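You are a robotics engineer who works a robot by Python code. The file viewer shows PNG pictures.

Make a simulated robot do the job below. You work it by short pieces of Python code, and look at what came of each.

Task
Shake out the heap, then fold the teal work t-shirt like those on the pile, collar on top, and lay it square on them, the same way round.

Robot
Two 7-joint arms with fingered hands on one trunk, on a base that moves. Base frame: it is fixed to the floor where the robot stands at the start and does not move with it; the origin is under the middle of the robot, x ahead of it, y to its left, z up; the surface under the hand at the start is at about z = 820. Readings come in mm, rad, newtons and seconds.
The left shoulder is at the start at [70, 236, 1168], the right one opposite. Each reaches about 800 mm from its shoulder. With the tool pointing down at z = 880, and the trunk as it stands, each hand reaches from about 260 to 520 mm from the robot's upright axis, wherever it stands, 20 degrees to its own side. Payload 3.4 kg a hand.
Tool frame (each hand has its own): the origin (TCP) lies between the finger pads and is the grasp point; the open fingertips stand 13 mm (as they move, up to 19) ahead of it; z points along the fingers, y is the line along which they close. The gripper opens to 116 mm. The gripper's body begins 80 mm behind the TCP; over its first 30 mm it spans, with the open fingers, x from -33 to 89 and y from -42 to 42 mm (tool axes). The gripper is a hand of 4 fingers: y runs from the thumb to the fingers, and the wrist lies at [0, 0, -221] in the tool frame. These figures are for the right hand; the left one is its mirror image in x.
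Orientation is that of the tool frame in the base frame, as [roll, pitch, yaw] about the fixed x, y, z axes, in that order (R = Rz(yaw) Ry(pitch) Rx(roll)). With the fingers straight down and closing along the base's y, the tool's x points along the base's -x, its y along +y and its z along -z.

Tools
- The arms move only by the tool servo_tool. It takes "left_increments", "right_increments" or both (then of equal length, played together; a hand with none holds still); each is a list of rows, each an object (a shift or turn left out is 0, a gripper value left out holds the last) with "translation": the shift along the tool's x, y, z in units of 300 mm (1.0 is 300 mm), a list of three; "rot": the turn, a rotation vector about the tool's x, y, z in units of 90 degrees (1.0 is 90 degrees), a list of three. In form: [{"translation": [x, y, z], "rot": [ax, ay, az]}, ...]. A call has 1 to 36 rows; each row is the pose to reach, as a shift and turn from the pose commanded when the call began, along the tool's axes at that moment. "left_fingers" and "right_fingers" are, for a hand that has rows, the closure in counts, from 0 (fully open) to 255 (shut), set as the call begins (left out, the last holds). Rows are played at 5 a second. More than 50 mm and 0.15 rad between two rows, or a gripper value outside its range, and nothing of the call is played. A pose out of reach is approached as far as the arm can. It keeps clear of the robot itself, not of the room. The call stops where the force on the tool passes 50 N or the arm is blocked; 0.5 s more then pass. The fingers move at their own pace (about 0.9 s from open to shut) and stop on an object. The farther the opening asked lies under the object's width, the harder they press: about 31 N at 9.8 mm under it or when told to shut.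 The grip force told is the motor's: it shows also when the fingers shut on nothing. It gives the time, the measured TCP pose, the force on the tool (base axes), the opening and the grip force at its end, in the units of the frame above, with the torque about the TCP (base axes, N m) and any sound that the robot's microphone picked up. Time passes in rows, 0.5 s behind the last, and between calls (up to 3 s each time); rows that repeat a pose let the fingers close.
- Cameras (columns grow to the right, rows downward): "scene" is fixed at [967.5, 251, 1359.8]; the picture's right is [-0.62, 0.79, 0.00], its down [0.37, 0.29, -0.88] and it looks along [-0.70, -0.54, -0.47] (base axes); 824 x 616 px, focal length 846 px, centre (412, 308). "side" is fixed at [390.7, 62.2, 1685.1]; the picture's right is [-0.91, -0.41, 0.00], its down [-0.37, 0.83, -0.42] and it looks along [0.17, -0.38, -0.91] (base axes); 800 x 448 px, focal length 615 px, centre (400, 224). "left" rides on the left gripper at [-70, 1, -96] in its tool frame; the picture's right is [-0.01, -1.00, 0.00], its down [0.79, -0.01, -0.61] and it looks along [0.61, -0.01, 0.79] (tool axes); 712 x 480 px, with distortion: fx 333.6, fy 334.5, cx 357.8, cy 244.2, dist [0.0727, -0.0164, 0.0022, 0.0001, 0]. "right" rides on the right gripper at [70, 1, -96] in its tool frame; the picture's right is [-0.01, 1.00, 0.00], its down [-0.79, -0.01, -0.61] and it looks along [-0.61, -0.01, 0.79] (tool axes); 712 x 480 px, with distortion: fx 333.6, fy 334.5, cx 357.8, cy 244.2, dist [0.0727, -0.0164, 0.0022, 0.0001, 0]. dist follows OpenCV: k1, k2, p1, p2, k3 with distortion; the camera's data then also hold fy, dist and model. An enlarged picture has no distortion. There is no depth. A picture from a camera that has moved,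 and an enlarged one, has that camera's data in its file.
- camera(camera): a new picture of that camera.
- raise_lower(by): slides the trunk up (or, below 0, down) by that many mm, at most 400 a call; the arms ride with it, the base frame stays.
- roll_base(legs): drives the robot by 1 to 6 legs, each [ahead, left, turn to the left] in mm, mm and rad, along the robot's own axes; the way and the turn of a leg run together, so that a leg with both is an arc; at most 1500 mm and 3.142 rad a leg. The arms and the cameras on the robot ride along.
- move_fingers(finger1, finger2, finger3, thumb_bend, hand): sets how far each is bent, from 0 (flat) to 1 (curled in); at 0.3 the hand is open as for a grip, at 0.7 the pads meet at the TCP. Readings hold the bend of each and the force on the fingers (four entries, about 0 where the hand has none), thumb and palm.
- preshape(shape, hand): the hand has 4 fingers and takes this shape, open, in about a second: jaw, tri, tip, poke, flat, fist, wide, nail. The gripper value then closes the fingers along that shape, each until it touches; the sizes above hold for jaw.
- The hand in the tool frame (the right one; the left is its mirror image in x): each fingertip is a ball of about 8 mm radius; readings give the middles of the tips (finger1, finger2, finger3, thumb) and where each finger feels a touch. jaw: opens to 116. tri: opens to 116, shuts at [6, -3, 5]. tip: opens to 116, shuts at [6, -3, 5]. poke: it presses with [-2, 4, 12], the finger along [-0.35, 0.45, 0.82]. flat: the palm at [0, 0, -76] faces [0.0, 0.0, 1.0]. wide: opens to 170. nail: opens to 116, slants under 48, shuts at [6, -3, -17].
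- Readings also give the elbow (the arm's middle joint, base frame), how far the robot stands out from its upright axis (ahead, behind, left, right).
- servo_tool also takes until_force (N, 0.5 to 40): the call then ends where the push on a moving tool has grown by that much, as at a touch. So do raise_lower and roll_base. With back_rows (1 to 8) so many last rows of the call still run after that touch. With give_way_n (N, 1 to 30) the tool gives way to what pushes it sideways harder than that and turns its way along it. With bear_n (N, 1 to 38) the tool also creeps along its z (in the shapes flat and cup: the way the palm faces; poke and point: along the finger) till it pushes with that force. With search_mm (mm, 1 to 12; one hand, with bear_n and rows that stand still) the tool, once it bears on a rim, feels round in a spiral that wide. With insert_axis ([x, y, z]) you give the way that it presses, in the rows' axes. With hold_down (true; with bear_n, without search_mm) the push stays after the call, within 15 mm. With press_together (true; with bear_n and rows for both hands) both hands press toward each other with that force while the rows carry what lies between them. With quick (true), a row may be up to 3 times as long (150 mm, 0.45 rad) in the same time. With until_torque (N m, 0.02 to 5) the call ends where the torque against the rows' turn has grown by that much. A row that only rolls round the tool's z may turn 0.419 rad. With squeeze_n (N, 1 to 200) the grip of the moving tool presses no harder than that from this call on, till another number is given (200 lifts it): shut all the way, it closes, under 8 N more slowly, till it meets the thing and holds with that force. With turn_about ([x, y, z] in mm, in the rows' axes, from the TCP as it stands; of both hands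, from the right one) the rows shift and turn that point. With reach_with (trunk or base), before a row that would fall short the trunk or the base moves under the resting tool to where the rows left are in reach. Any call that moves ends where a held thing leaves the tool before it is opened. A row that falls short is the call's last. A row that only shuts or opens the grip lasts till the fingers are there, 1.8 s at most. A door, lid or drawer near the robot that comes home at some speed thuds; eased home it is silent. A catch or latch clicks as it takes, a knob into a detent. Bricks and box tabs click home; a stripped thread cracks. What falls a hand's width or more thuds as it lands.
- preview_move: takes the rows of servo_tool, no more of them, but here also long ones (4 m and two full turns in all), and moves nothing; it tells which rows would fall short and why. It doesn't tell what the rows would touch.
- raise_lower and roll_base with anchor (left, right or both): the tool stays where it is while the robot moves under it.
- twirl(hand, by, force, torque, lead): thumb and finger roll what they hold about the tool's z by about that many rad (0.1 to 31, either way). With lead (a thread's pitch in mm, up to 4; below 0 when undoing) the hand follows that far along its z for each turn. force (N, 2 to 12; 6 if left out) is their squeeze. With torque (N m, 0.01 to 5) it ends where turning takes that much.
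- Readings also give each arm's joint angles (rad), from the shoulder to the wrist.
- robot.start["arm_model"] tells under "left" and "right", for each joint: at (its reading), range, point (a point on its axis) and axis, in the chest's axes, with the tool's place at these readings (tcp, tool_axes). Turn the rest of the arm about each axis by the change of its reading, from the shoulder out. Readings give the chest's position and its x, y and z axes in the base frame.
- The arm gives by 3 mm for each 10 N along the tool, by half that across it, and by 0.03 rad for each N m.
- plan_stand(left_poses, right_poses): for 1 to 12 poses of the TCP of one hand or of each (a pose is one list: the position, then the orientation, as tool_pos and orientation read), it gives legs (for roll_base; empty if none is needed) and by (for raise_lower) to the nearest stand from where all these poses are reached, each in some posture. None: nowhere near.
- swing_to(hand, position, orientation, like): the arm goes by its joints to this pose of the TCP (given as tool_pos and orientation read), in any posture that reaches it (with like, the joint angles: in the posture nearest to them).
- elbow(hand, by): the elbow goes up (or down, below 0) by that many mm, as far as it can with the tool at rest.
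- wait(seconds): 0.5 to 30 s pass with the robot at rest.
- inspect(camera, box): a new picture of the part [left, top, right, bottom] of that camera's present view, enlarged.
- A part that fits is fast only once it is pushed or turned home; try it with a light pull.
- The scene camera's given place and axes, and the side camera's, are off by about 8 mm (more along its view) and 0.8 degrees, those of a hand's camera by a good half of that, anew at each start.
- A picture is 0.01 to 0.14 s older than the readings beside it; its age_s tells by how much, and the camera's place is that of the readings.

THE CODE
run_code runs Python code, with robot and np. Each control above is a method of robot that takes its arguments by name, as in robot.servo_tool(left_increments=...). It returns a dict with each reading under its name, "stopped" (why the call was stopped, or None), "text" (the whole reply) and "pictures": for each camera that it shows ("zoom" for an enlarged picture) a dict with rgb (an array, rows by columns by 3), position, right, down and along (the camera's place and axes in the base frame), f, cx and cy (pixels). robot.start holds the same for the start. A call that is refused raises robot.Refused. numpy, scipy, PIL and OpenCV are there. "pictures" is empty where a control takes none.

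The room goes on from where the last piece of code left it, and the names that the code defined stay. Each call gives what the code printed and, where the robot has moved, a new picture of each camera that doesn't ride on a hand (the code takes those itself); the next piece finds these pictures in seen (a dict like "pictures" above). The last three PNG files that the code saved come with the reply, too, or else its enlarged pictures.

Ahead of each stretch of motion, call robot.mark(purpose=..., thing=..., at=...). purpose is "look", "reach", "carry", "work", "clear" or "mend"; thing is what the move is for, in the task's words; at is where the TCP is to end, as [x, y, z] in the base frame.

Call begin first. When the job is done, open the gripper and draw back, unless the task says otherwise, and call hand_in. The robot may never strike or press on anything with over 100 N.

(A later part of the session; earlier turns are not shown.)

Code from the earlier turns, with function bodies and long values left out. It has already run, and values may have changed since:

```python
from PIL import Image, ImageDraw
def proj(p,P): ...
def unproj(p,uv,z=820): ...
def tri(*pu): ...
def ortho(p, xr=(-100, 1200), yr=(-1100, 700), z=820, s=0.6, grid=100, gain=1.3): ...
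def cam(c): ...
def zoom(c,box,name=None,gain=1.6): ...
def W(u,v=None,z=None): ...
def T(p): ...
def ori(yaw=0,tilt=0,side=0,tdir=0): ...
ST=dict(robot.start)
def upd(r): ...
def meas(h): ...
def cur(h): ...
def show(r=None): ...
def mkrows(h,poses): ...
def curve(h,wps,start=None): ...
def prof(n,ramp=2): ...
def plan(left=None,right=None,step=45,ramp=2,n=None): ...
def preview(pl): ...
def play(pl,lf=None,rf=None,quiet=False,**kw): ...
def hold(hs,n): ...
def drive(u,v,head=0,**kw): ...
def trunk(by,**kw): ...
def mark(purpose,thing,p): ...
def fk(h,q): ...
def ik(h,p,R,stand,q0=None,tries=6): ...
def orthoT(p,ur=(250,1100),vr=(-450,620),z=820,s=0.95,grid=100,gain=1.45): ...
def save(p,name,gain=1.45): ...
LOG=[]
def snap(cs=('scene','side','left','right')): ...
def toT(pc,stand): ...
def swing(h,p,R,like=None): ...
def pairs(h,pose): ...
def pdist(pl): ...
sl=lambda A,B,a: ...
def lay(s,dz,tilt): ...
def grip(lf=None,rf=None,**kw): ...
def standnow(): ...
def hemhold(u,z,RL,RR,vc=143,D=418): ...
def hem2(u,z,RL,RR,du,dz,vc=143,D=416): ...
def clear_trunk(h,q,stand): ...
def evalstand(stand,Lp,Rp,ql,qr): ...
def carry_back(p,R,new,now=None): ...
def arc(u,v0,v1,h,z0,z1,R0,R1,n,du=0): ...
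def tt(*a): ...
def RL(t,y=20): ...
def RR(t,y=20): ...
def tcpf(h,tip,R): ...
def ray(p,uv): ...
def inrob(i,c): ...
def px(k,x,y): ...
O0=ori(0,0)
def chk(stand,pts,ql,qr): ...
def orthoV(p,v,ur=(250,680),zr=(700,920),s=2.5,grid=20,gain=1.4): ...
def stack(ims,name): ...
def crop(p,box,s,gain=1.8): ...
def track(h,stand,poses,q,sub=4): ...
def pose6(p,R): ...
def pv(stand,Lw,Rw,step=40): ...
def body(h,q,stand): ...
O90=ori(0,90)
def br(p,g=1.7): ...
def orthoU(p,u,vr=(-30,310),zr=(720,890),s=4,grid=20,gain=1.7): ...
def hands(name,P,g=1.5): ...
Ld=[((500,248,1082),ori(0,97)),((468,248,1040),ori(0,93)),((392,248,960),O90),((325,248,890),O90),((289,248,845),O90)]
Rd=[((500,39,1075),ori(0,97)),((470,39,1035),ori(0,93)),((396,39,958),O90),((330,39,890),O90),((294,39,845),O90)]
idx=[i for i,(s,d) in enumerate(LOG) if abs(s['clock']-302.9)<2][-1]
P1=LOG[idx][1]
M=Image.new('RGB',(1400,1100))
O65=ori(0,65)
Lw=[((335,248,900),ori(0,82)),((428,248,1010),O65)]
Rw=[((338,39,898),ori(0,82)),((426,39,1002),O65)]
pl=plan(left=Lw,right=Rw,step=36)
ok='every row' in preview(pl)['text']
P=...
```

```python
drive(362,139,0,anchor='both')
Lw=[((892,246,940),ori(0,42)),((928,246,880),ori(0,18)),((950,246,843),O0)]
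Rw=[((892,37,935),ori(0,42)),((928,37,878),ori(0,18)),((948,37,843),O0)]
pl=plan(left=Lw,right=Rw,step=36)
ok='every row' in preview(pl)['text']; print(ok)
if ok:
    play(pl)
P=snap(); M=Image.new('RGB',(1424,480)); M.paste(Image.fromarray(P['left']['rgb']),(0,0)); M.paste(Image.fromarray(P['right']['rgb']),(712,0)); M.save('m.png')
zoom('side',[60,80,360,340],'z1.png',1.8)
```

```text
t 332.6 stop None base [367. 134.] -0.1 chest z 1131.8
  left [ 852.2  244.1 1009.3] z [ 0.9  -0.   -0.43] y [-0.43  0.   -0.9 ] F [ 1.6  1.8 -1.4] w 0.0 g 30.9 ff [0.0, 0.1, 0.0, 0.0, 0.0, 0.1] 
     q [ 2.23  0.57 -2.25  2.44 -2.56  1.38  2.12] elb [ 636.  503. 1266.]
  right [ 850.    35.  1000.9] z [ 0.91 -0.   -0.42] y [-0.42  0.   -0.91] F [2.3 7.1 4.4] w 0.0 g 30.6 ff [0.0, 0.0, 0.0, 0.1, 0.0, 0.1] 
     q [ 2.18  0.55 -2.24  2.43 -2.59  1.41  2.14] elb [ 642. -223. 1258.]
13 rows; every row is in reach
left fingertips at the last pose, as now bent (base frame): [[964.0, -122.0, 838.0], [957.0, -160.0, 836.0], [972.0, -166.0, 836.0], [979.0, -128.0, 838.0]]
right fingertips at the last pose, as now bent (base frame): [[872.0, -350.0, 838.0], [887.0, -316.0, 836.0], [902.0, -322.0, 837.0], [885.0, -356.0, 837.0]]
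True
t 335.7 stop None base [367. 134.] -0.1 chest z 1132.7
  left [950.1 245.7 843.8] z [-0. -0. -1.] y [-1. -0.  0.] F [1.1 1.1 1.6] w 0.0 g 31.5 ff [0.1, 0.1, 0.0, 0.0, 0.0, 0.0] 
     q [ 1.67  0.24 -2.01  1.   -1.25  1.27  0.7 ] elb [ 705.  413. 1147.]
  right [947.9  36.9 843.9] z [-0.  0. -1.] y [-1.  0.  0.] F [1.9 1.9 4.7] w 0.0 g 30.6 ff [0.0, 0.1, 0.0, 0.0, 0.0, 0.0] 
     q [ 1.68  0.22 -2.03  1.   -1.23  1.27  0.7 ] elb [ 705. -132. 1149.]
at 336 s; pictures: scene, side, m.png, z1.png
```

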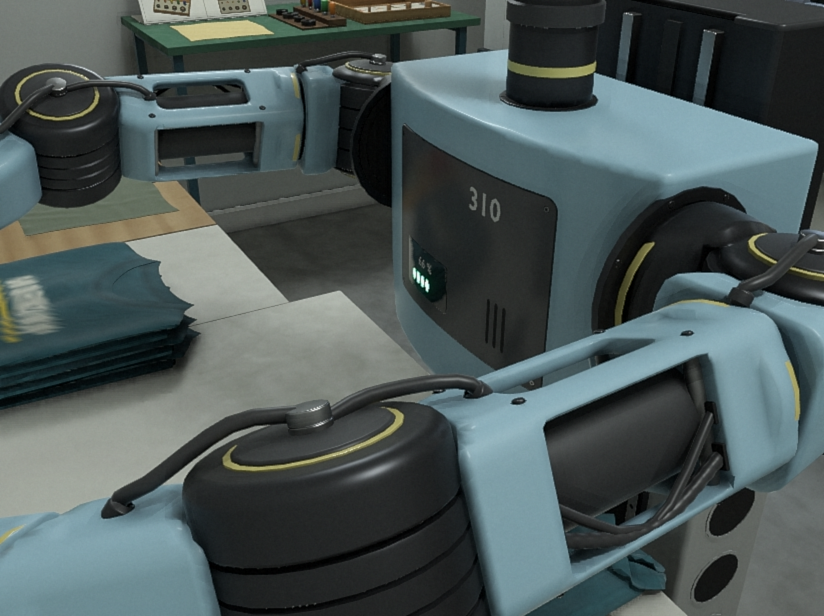

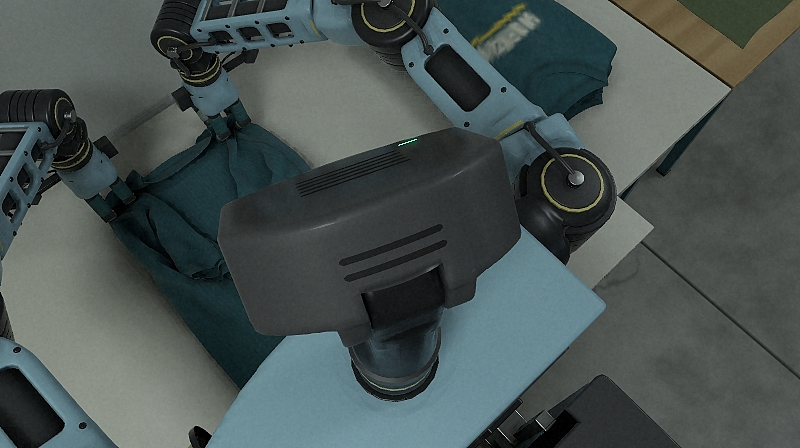

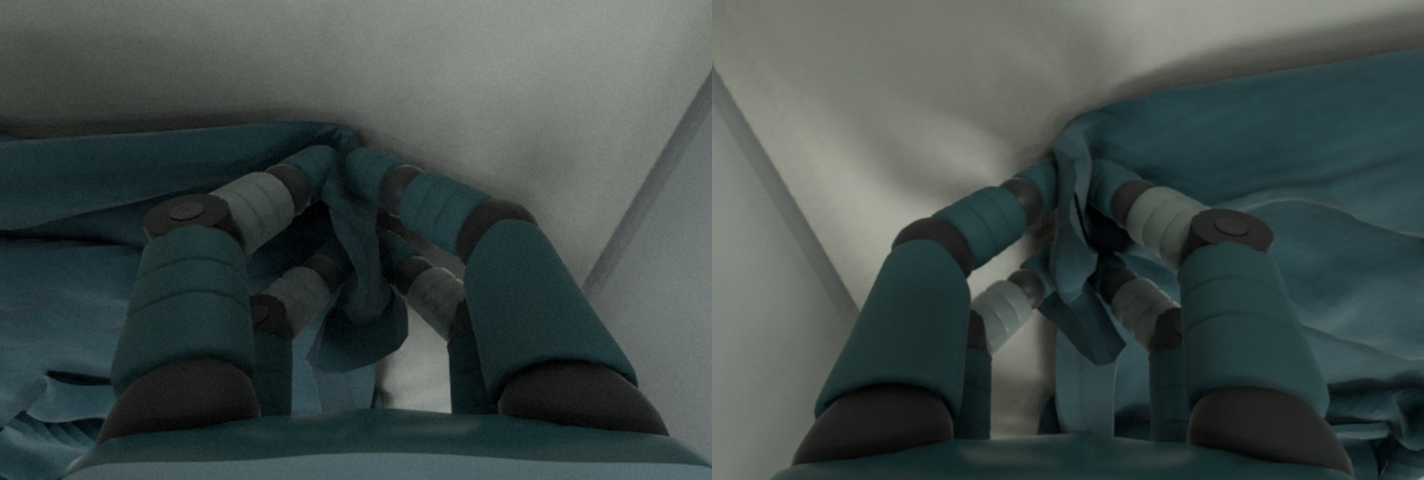

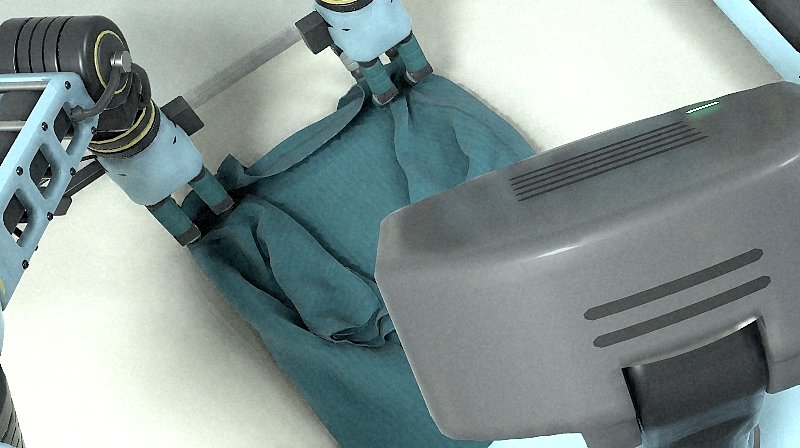

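```python
pl={'left':[(W(u,246,z),O0) for u,z in((953,844),(957,844),(961,844),(965,844),(968,845),(972,848))],
    'right':[(W(u,37,z),O0) for u,z in((951,844),(955,844),(959,844),(963,844),(967,845),(972,848))]}
cL=curve('left',[((972,246,885),O0),((945,300,950),ori(-40,5))],start=pl['left'][-1]); cR=curve('right',[((972,37,885),O0),((945,-25,950),ori(40,5))],start=pl['right'][-1])
for a in prof(9,2): pl['left'].append(cL[0](a)); pl['right'].append(cR[0](a))
ok='every row' in preview(pl)['text']; print(ok)
if ok:
    mark('clear','teal work t-shirt (shoulders)',(945,300,950))
    play({h:pl[h][:6] for h in pl},lf=175,rf=175,quiet=True)
    print(ST['left_gripper_width'],ST['right_gripper_width'])
    play({h:pl[h][6:] for h in pl},quiet=True)
    mark('mend','teal work t-shirt (sleeves)',(800,300,950))
    drive(215,137,0)
P=snap(); M=Image.new('RGB',(1424,480)); M.paste(Image.fromarray(P['left']['rgb']),(0,0)); M.paste(Image.fromarray(P['right']['rgb']),(712,0)); M.save('m.png')
orthoT(P['side'],(560,1040),(-100,380),830,2,50).save('o1.png')
```

```text
15 rows; every row is in reach
left fingertips at the last pose, as now bent (base frame): [[997.0, -71.0, 945.0], [968.0, -96.0, 941.0], [974.0, -110.0, 943.0], [1004.0, -84.0, 948.0]]
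right fingertips at the last pose, as now bent (base frame): [[858.0, -413.0, 945.0], [847.0, -377.0, 941.0], [862.0, -372.0, 944.0], [872.0, -409.0, 946.0]]
True
37.0 36.7
t 342.0 stop None base [215. 143.] -0.3 chest z 1132.6
  left [795.8 305.3 949.2] z [ 0.09 -0.   -1.  ] y [-0.76  0.64 -0.07] F [2.5 2.8 0.4] w 36.9 g 0.0 ff [0.0, 0.0, 0.0, 0.1, 0.0, 0.0] 
     q [ 1.87  0.5  -1.92  1.29 -1.32  1.39  0.04] elb [ 527.  486. 1198.]
  right [797.  -18.7 949.3] z [ 0.09 -0.   -1.  ] y [-0.76 -0.64 -0.06] F [3.4 2.7 2.6] w 36.7 g 0.0 ff [0.0, 0.0, 0.1, 0.0, 0.0, 0.0] 
     q [ 1.88  0.49 -1.94  1.28 -1.3   1.38  0.04] elb [ 528. -198. 1201.]
at 342 s; pictures: scene, side, m.png, o1.png
```

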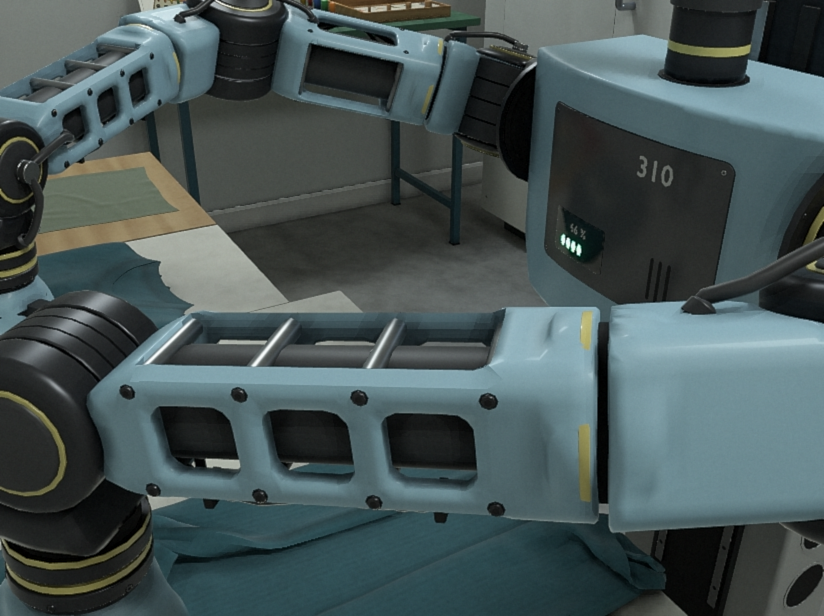

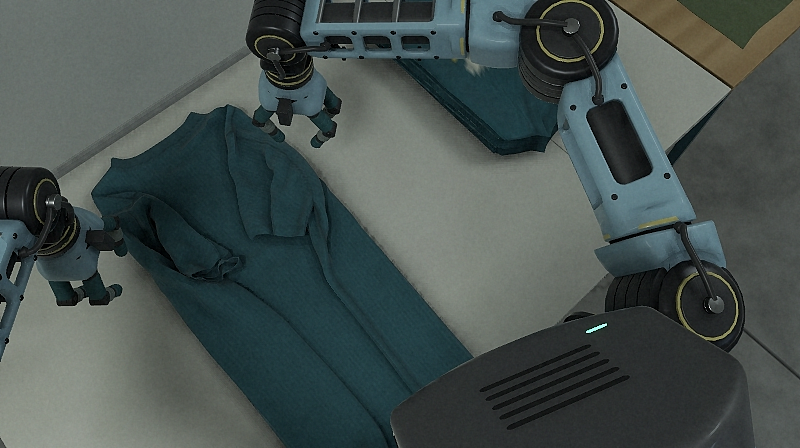

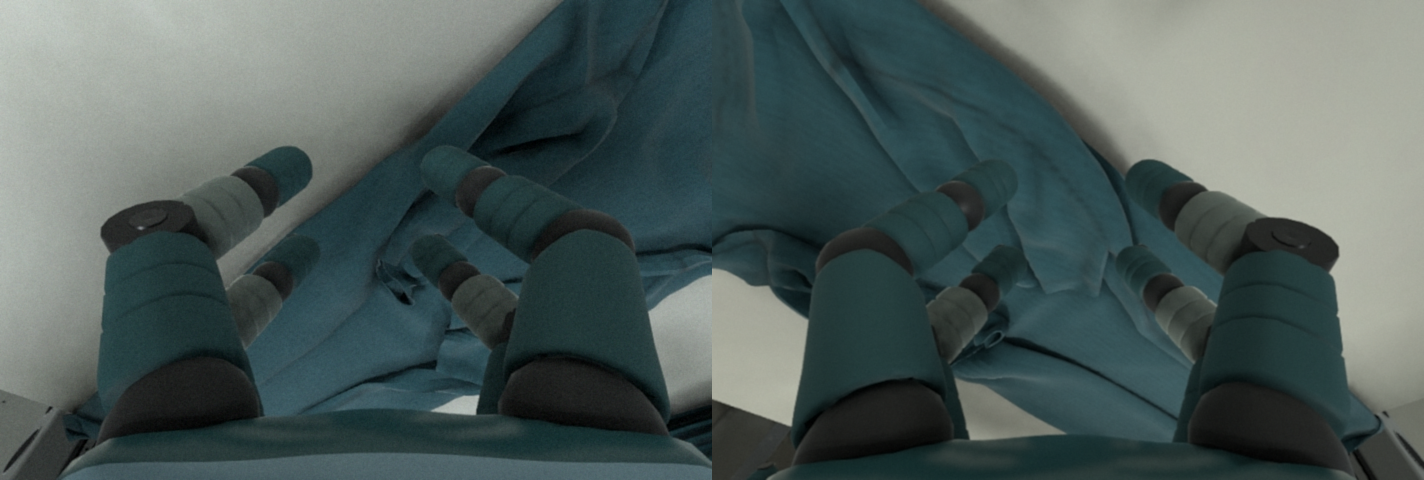

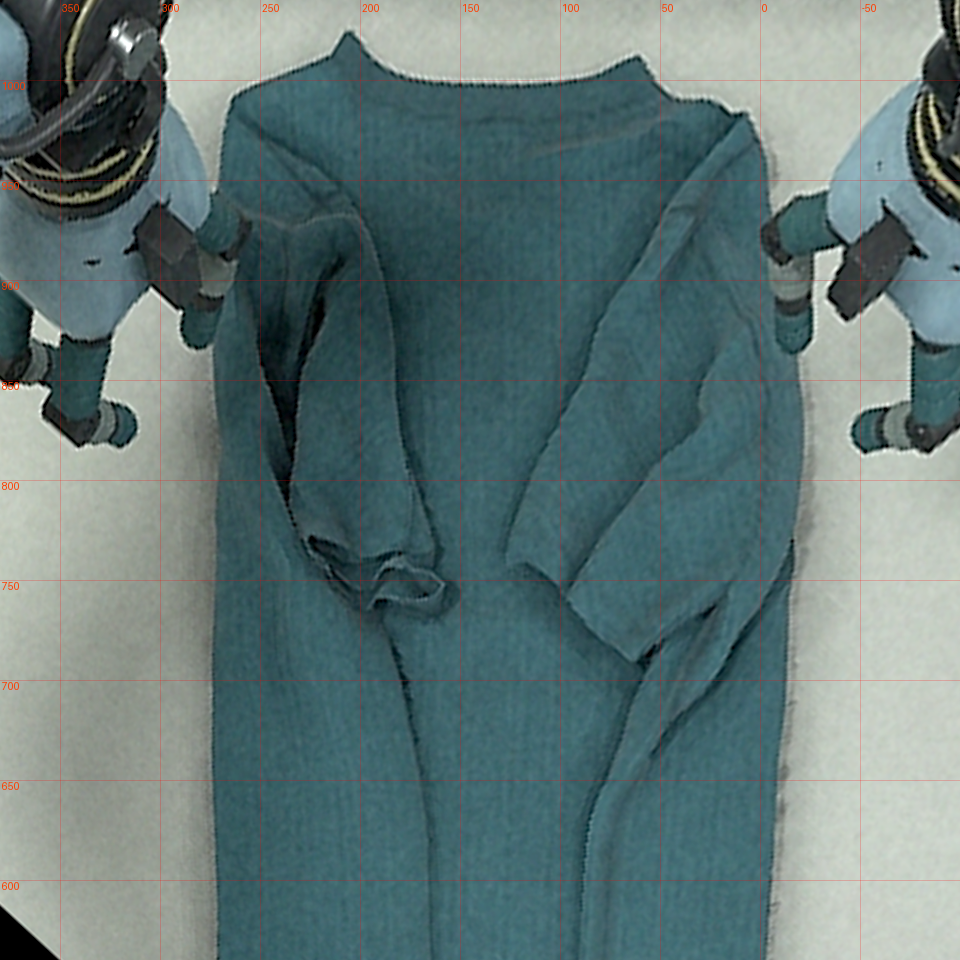

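```python
z1=zoom('side',[200,95,380,300],'z1.png',2.0)
z2=zoom('side',[100,170,280,310],'z2.png',2.0)
M=Image.new('RGB',(1424,481)); zl=robot.inspect(camera='left',box=[330,20,680,340])['pictures']['zoom']; zr=robot.inspect(camera='right',box=[60,40,500,380])['pictures']['zoom']
M.paste(br(zl,1.4),(0,0)); M.paste(br(zr,1.4),(712,0)); M.save('m.png')
```

```text
at 342 s; pictures: z1.png, z2.png, m.png
```

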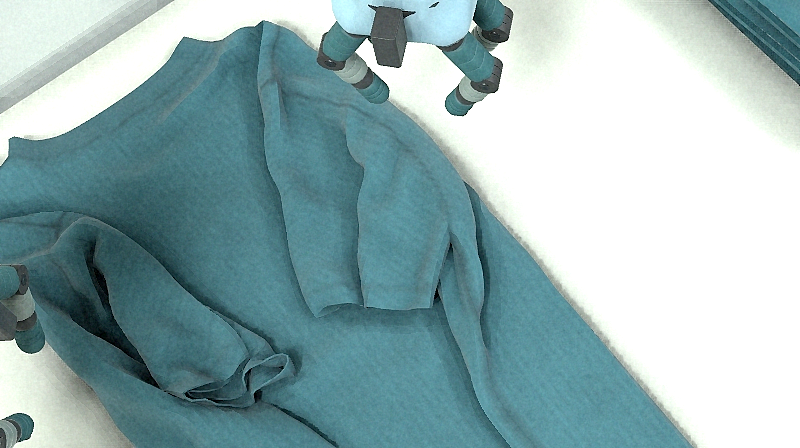

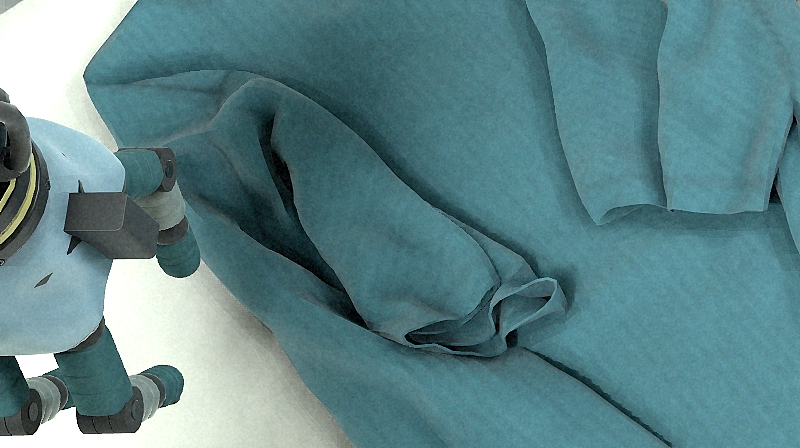

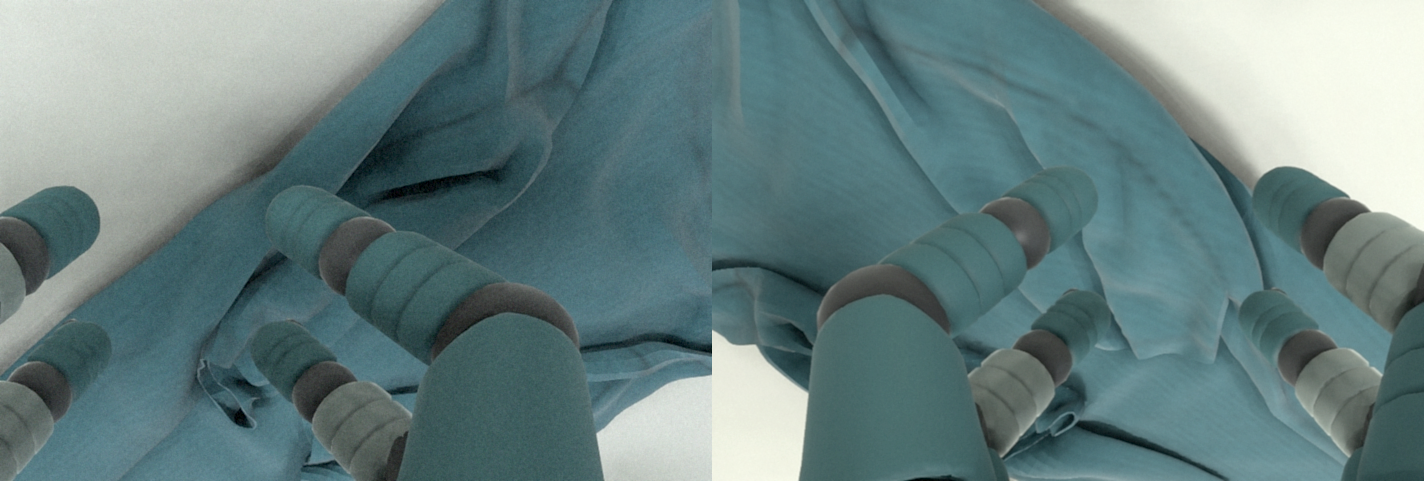

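```python
R70=ori(69,0)
pl=plan(right=[((796,90,900),ori(64,0)),((794.5,114.5,865),R70),((794.5,114.5,839),R70)],step=40)
ok='every row' in preview(pl)['text']; print(ok)
mark('mend','teal work t-shirt (right sleeve)',(789,99,839))
play(pl,rf=182,quiet=True)
P=snap(); A=Image.fromarray(P['right']['rgb'])
pl=plan(right=[((789,99.5,839),R70)],n=5,ramp=0); pl['right']+=[pl['right'][-1]]*3
play(pl,rf=255)
P=snap(); M=Image.new('RGB',(1424,480)); M.paste(A,(0,0)); M.paste(Image.fromarray(P['right']['rgb']),(712,0)); M.save('m.png')
```

```text
8 rows; every row is in reach
right fingertips at the last pose, as now bent (base frame): [[770.0, -237.0, 834.0], [744.0, -210.0, 834.0], [780.0, -173.0, 834.0], [807.0, -199.0, 834.0]]
True
t 346.8 stop None base [215. 143.] -0.3 chest z 1132.7
  left [794.8 306.1 949.8] z [ 0.09 -0.   -1.  ] y [-0.76  0.64 -0.07] F [2.1 3.1 0.4] w 36.9 g 0.1 ff [0.1, 0.0, 0.0, 0.0, 0.0, 0.1] 
     q [ 1.87  0.5  -1.92  1.29 -1.32  1.39  0.04] elb [ 527.  486. 1198.]
  right [787.9 100.2 840. ] z [ 0. -0. -1.] y [-0.36 -0.93  0.  ] F [3.9 5.6 4. ] w 0.0 g 30.6 ff [0.1, 0.1, 0.1, 0.0, 0.0, 0.1] 
     q [ 1.61  0.09 -1.92  0.93 -1.34  1.32 -0.4 ] elb [ 558.  -92. 1133.]
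at 347 s; pictures: scene, side, m.png
```

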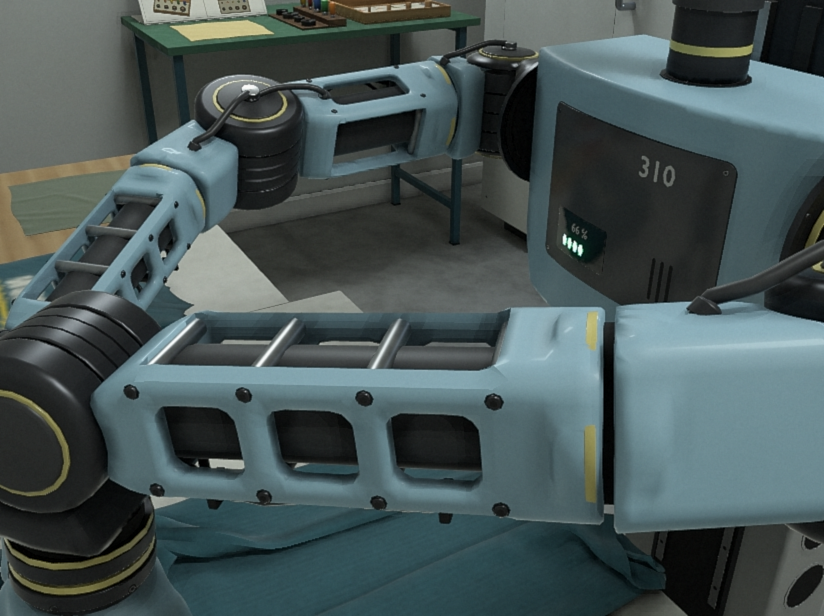

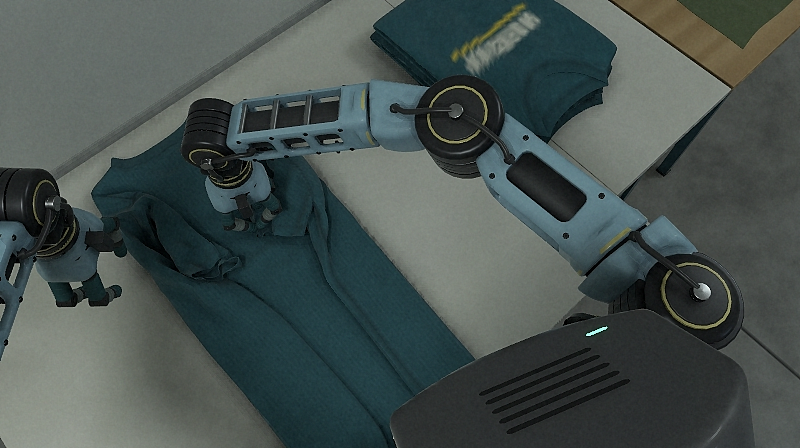

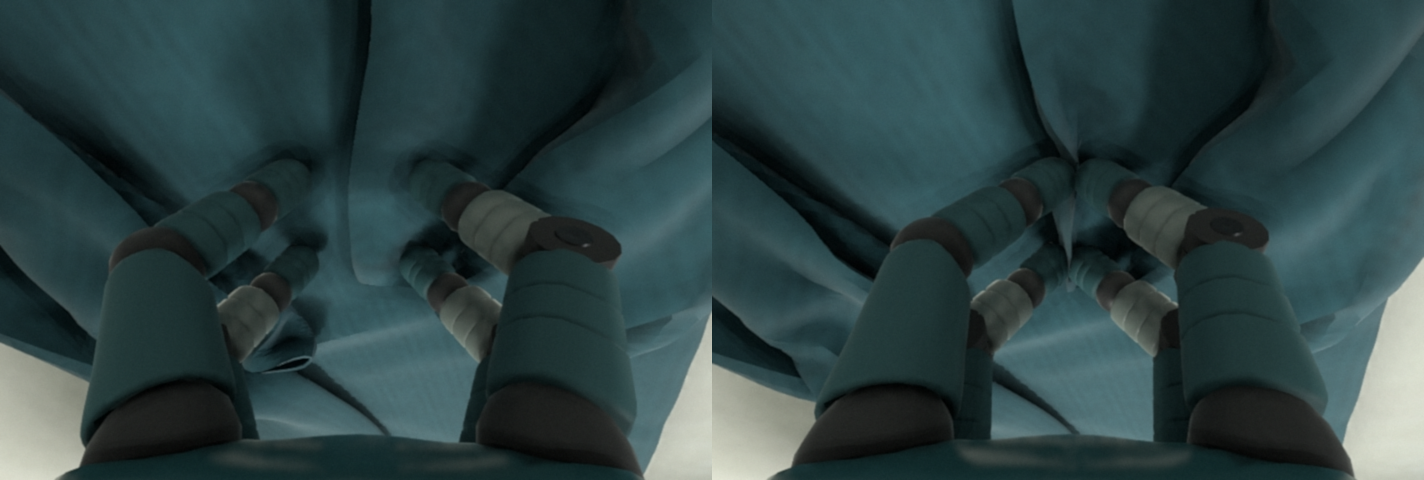

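```python
pl=plan(right=[((803,108,885),ori(62,3)),((840,140,915),ori(48,9)),((866,174,882),ori(35,14))],step=30)
ok='every row' in preview(pl)['text']; print(ok)
mark('mend','teal work t-shirt (right sleeve)',(866,180,875))
if ok: play(pl)
P=snap(); M=Image.new('RGB',(1424,480)); M.paste(Image.fromarray(P['left']['rgb']),(0,0)); M.paste(Image.fromarray(P['right']['rgb']),(712,0)); M.save('m.png')
orthoT(P['side'],(560,1040),(-100,380),830,2,50).save('o1.png')
```

```text
10 rows; right hand would fall short: row 8, 9, 10 (row 8: the arm is stretched; short by 7.0 mm and 0.035 rad; no clear posture reaches the last pose from here; it does with the base 100.0 mm ahead and 0.0 to the left; it does with the tool turned by [0.052, -0.262, 0.035] rad about the base axes; with reach_with the robot looks for a place from which the rows are in reach)
right fingertips at the last pose, as now bent (base frame): [[861.0, -199.0, 878.0], [856.0, -161.0, 875.0], [869.0, -158.0, 875.0], [875.0, -196.0, 881.0]]
False
at 348 s; pictures: scene, side, m.png, o1.png
```

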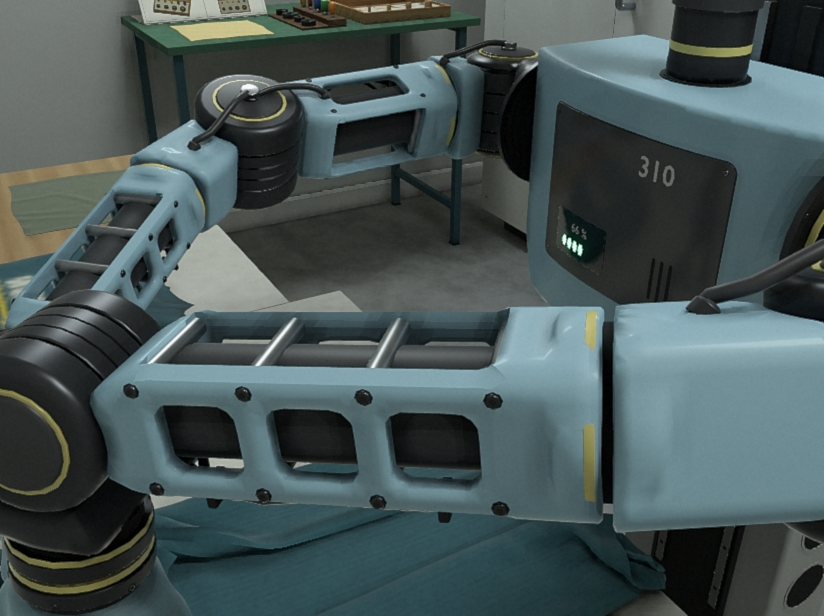

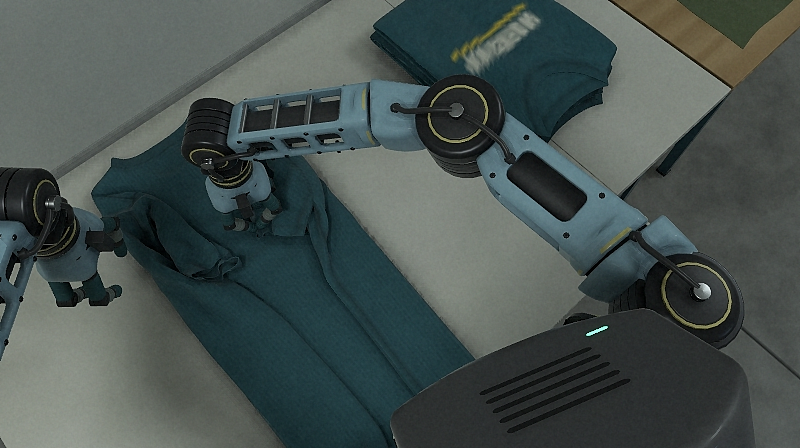

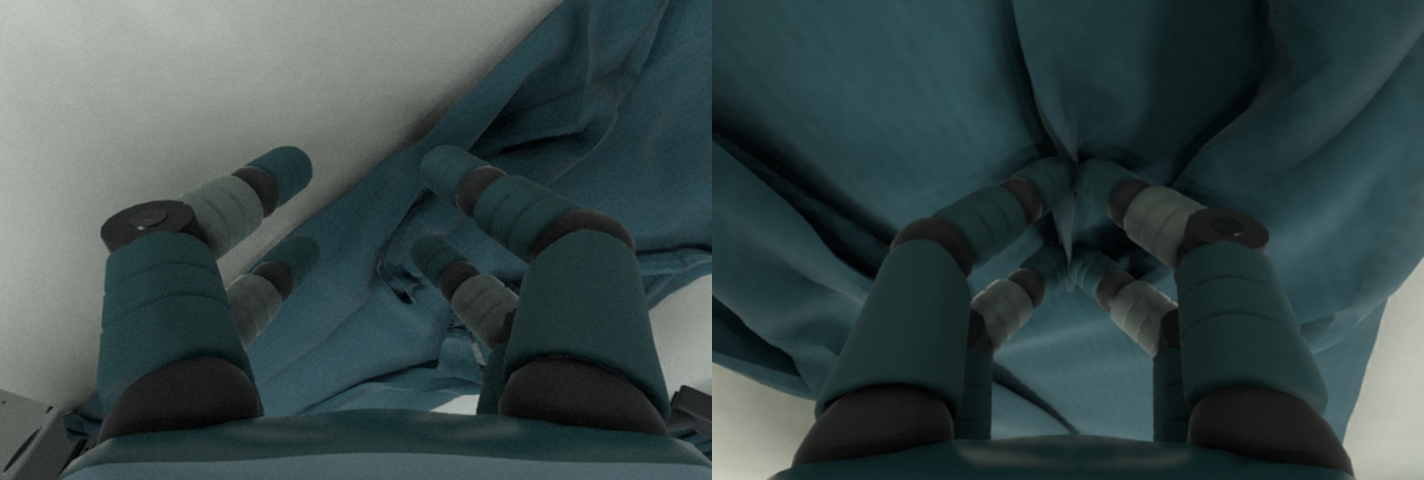

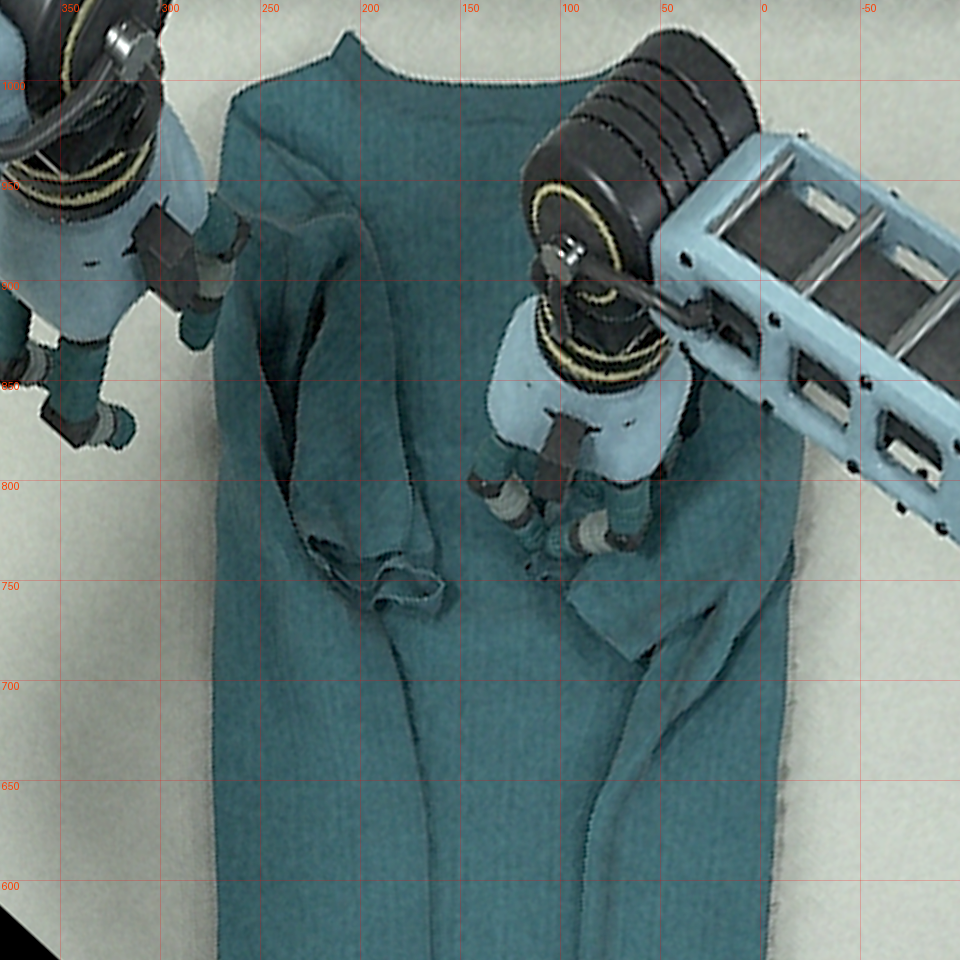

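```python
Re=ori(42,27,0,10)
pl=plan(right=[((803,108,885),ori(62,6,0,10)),((840,140,915),ori(52,20,0,10)),((866,174,882),Re)],step=30)
ok='every row' in preview(pl)['text']; print(ok)
if ok: play(pl)
P=snap(); M=Image.new('RGB',(1424,480)); M.paste(Image.fromarray(P['left']['rgb']),(0,0)); M.paste(Image.fromarray(P['right']['rgb']),(712,0)); M.save('m.png')
orthoT(P['side'],(560,1040),(-100,380),830,2,50).save('o1.png')
```

```text
10 rows; every row is in reach
right fingertips at the last pose, as now bent (base frame): [[864.0, -199.0, 878.0], [856.0, -163.0, 872.0], [868.0, -158.0, 875.0], [877.0, -194.0, 884.0]]
True
t 350.1 stop None base [215. 143.] -0.3 chest z 1132.1
  left [795.  306.1 949.7] z [ 0.09 -0.   -1.  ] y [-0.76  0.64 -0.07] F [2.5 3.  0.3] w 36.9 g 0.1 ff [0.0, 0.1, 0.0, 0.0, 0.1, 0.1] 
     q [ 1.87  0.5  -1.92  1.29 -1.32  1.39  0.04] elb [ 527.  487. 1198.]
  right [864.9 174.1 882.3] z [ 0.44  0.08 -0.89] y [-0.65 -0.65 -0.38] F [3.3 3.7 3.5] w 0.0 g 31.4 ff [0.1, 0.1, 0.0, 0.0, 0.0, 0.0] 
     q [ 1.69 -0.04 -2.    0.92 -1.57  0.97  0.31] elb [ 555.  -57. 1152.]
at 350 s; pictures: scene, side, m.png, o1.png
```

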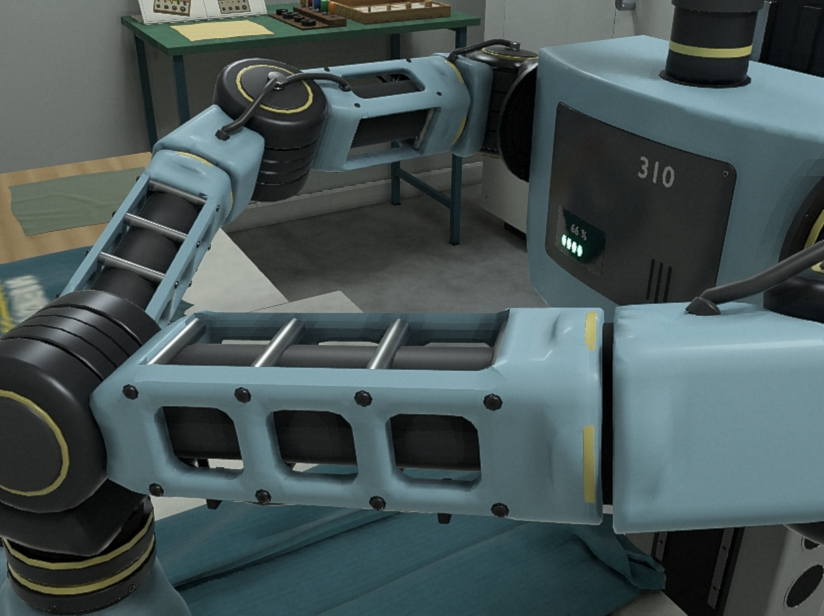

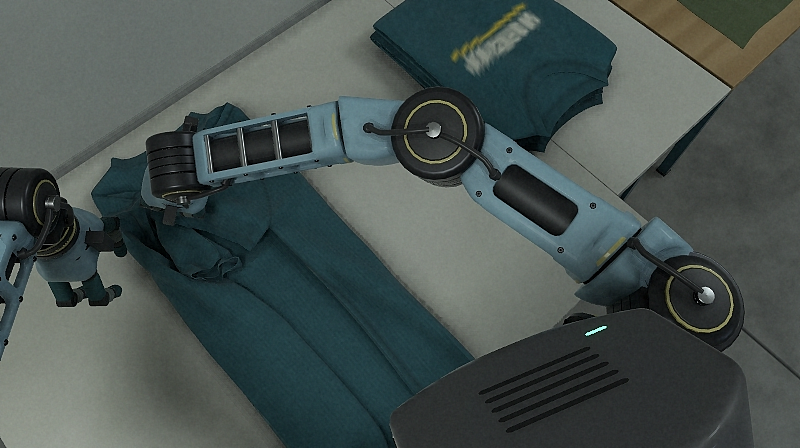

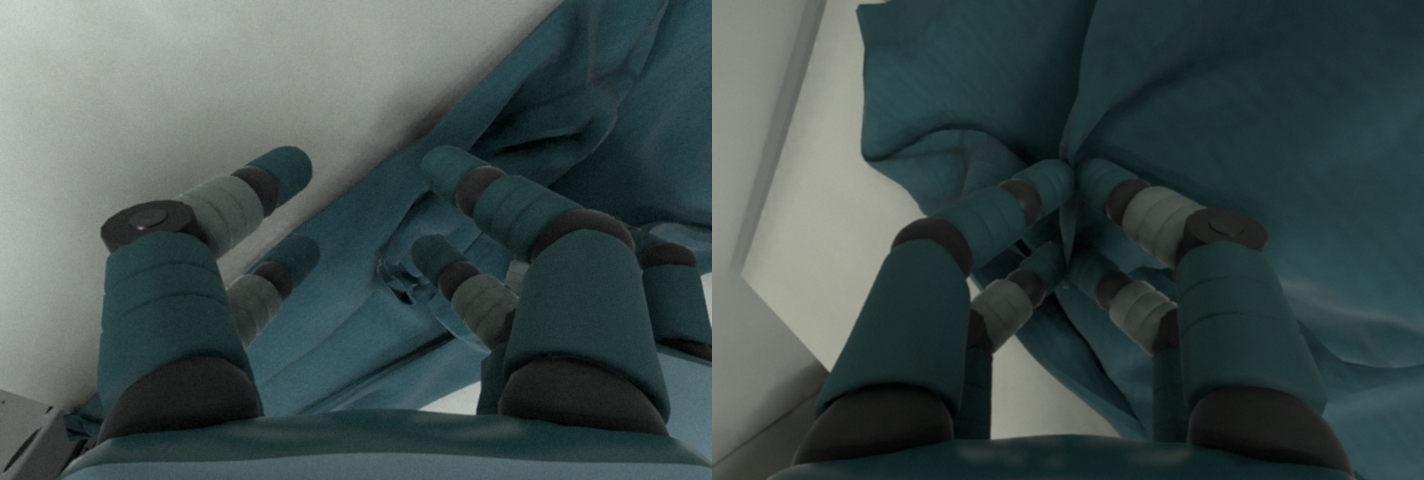

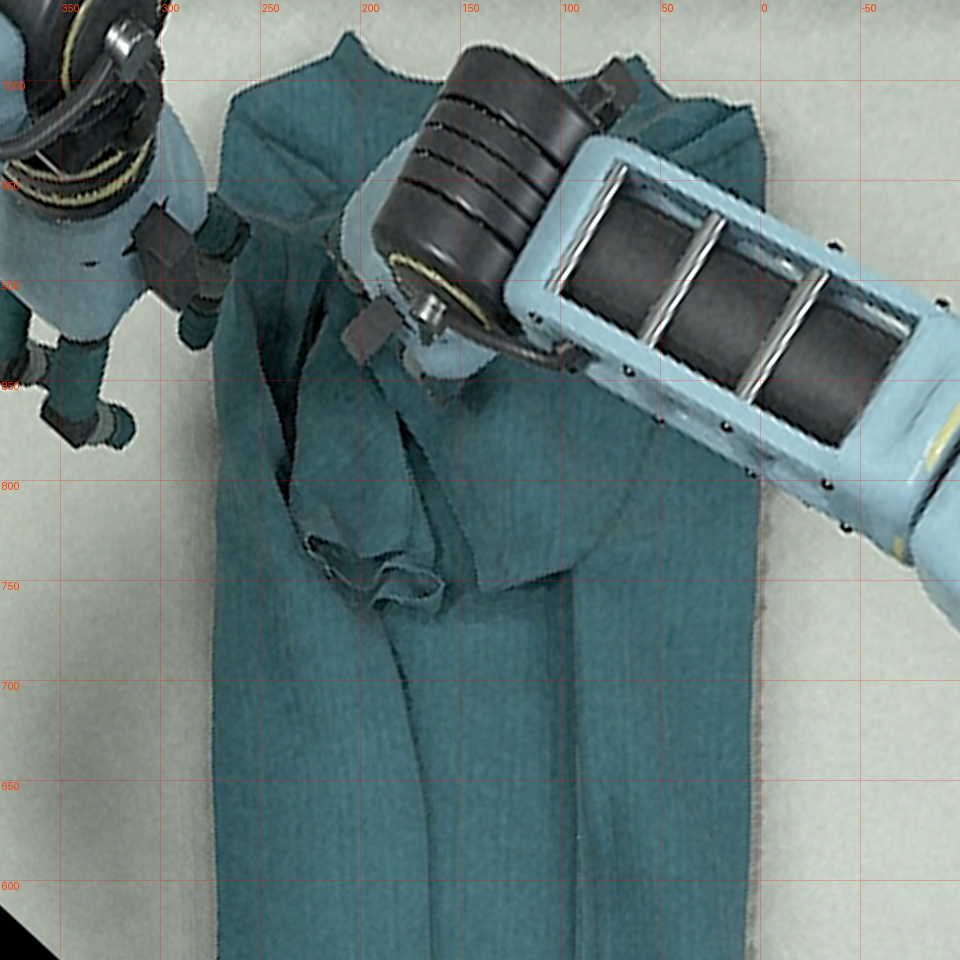

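```python
pl={'right':[(W(u,v,z),Re) for u,v,z in((868,177,872),(871,180,868),(875,184,868),(879,188,870),(882,191,873),(883,192,877))]}
c=curve('right',[((878,186,925),Re),((850,-10,960),ori(30,12))],start=pl['right'][-1])
for a in prof(9,2): pl['right'].append(c[0](a))
ok='every row' in preview(pl)['text']; print(ok)
if ok:
    mark('clear','teal work t-shirt (right sleeve)',(850,-10,960))
    play(pl,rf=165)
P=snap()
for nm,a,b in(('lobe end',(408,335),(203,362)),('small loop',(558,282),(250,425)),('lobe root',(275,112),(500,175))):
    X,e=tri((z2,a),(zl,b)); print(nm,T(X).round(),e)
orthoT(P['side'],(560,1040),(-100,380),830,2,50).save('o1.png')
z2n=zoom('side',[110,170,280,300],'z2.png',2.0)
zln=zoom('left',[330,40,660,340],'z3.png',1.5)
```

```text
15 rows; every row is in reach
right fingertips at the last pose, as now bent (base frame): [[773.0, -361.0, 955.0], [771.0, -323.0, 954.0], [784.0, -322.0, 954.0], [787.0, -359.0, 958.0]]
True
t 353.9 stop None base [215. 143.] -0.3 chest z 1132.1
  left [795.  305.5 949.8] z [ 0.09 -0.   -1.  ] y [-0.76  0.64 -0.07] F [2.  3.  0.2] w 36.9 g 0.1 ff [0.0, 0.0, 0.0, 0.0, 0.0, 0.1] 
     q [ 1.87  0.5  -1.92  1.29 -1.32  1.39  0.04] elb [ 527.  487. 1198.]
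  right [848.6 -10.3 960.9] z [ 0.21 -0.   -0.98] y [-0.85 -0.5  -0.18] F [2.6 2.9 2.5] w 42.0 g 0.1 ff [0.1, 0.0, 0.0, 0.0, 0.0, 0.1] 
     q [ 1.84  0.39 -1.9   1.09 -1.39  1.32  0.15] elb [ 539. -173. 1193.]
lobe end [758. 224. 854.] [0.7, 0.7]
small loop [743. 158. 836.] [0.6, 0.6]
lobe root [908. 206. 834.] [1.4, 1.4]
at 354 s; pictures: scene, side, o1.png, z2.png, z3.png
```

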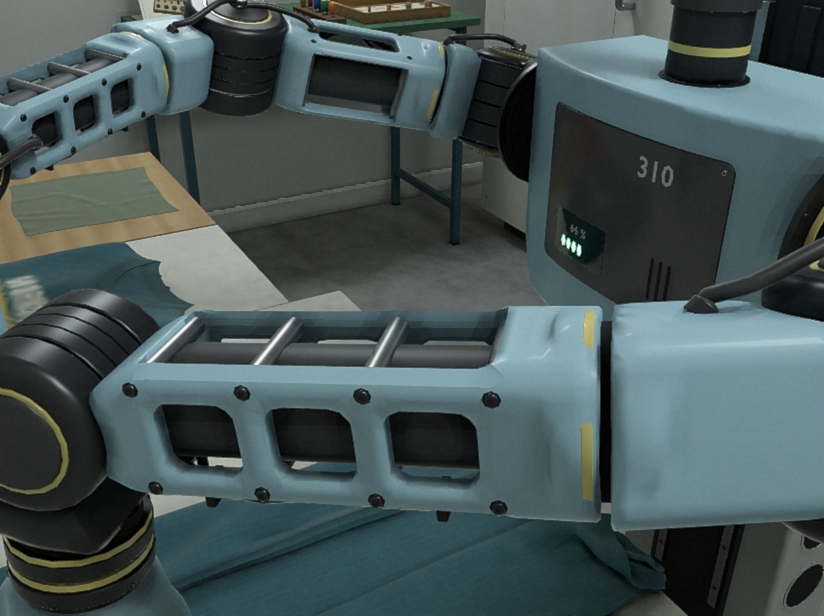

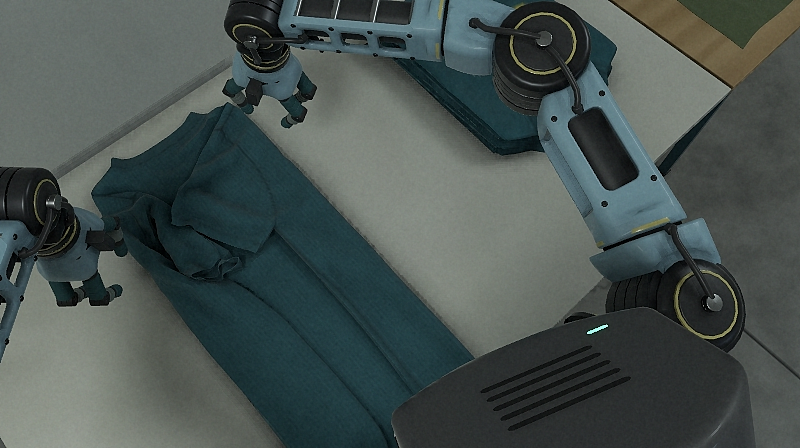

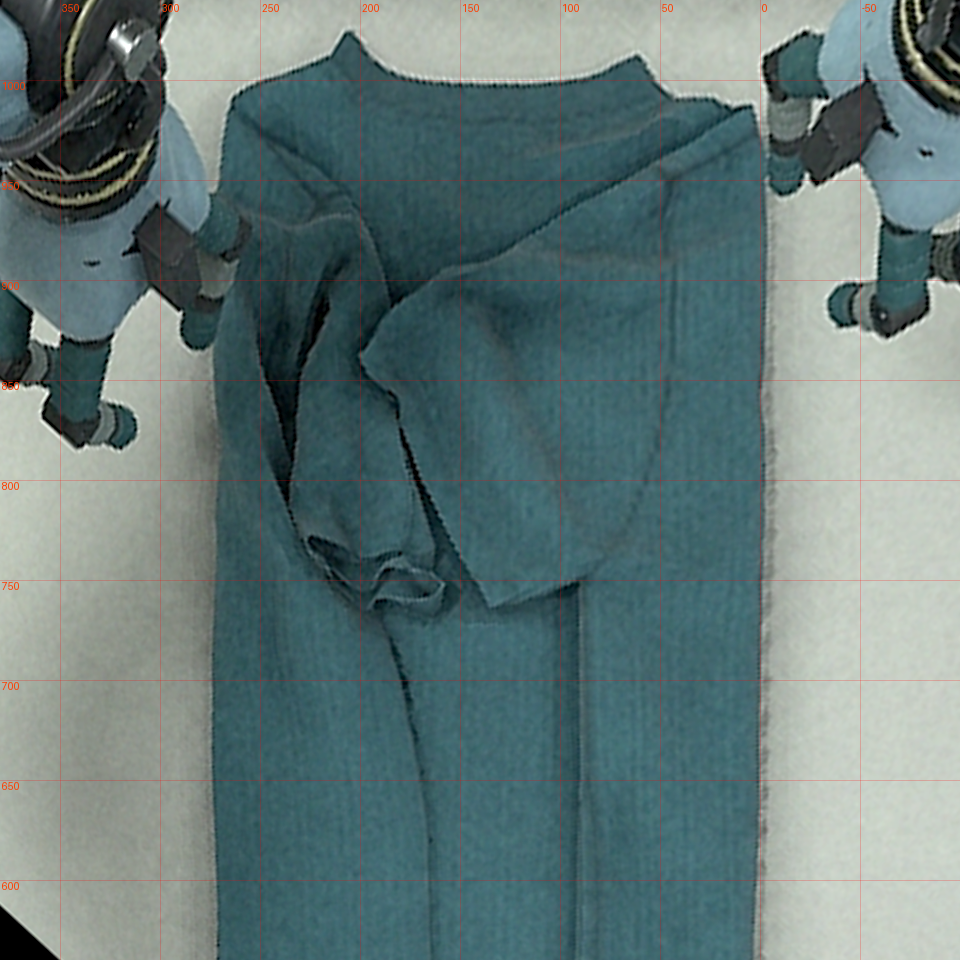

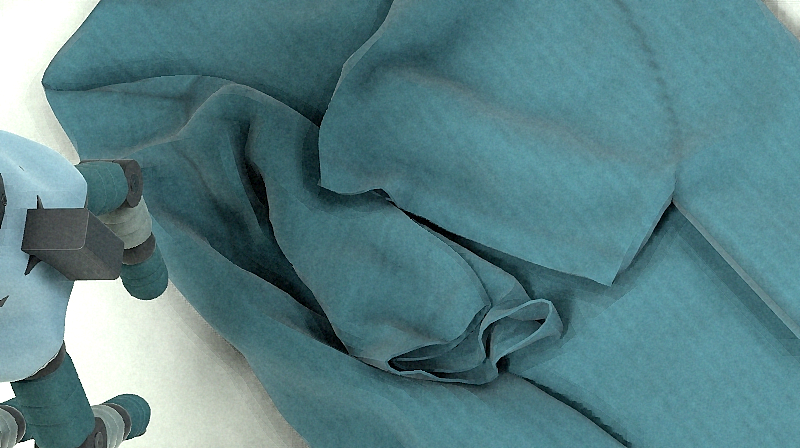

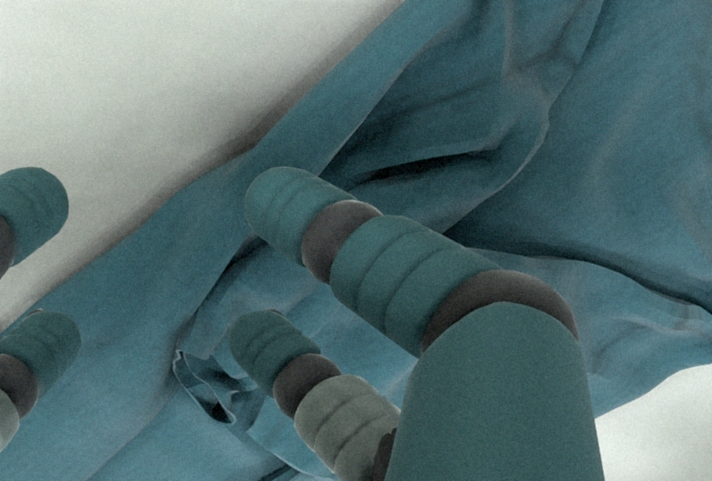

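```python
Ps=P
Rl=ori(-90,25)
pl=plan(left=[(tcpf('left',(776,186,890),Rl),Rl)],right=[((850,-75,975),ori(20,10))],step=42)
ok='every row' in preview(pl)['text']; print(ok)
mark('mend','teal work t-shirt (left sleeve)',tcpf('left',(775,192,850),Rl))
play(pl,lf=186)
P=snap(); zl2=zoom('left',[230,150,500,400],'z3.png',1.5)
orthoT(P['left'],(700,880),(110,290),848,4.5,10,gain=1.3).save('o1.png'); orthoT(z2n,(700,880),(110,290),848,4.5,10,gain=1.8).save('o2.png')
```

```text
10 rows; every row is in reach
left fingertips at the last pose, as now bent (base frame): [[828.0, -121.0, 907.0], [797.0, -109.0, 890.0], [776.0, -157.0, 890.0], [808.0, -170.0, 906.0]]
right fingertips at the last pose, as now bent (base frame): [[723.0, -419.0, 968.0], [726.0, -381.0, 965.0], [783.0, -384.0, 974.0], [781.0, -420.0, 977.0]]
True
t 357.2 stop None base [215. 143.] -0.3 chest z 1132.6
  left [790.7 185.2 902.1] z [ 0.42  0.   -0.91] y [-0.  1. -0.] F [3.9 6.4 0.8] w 30.8 g 0.1 ff [0.0, 0.0, 0.1, 0.0, 0.0, 0.1] 
     q [ 1.84  0.31 -1.99  1.54 -1.73  1.09 -0.26] elb [ 545.  437. 1193.]
  right [849.8 -74.8 975.4] z [ 0.17 -0.   -0.98] y [-0.93 -0.34 -0.16] F [2.9 2.4 2.6] w 42.0 g 0.1 ff [0.1, 0.0, 0.0, 0.0, 0.0, 0.0] 
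     q [ 1.88  0.49 -1.93  1.05 -1.32  1.37  0.17] elb [ 528. -198. 1200.]
at 357 s; pictures: scene, side, z3.png, o1.png, o2.png
```

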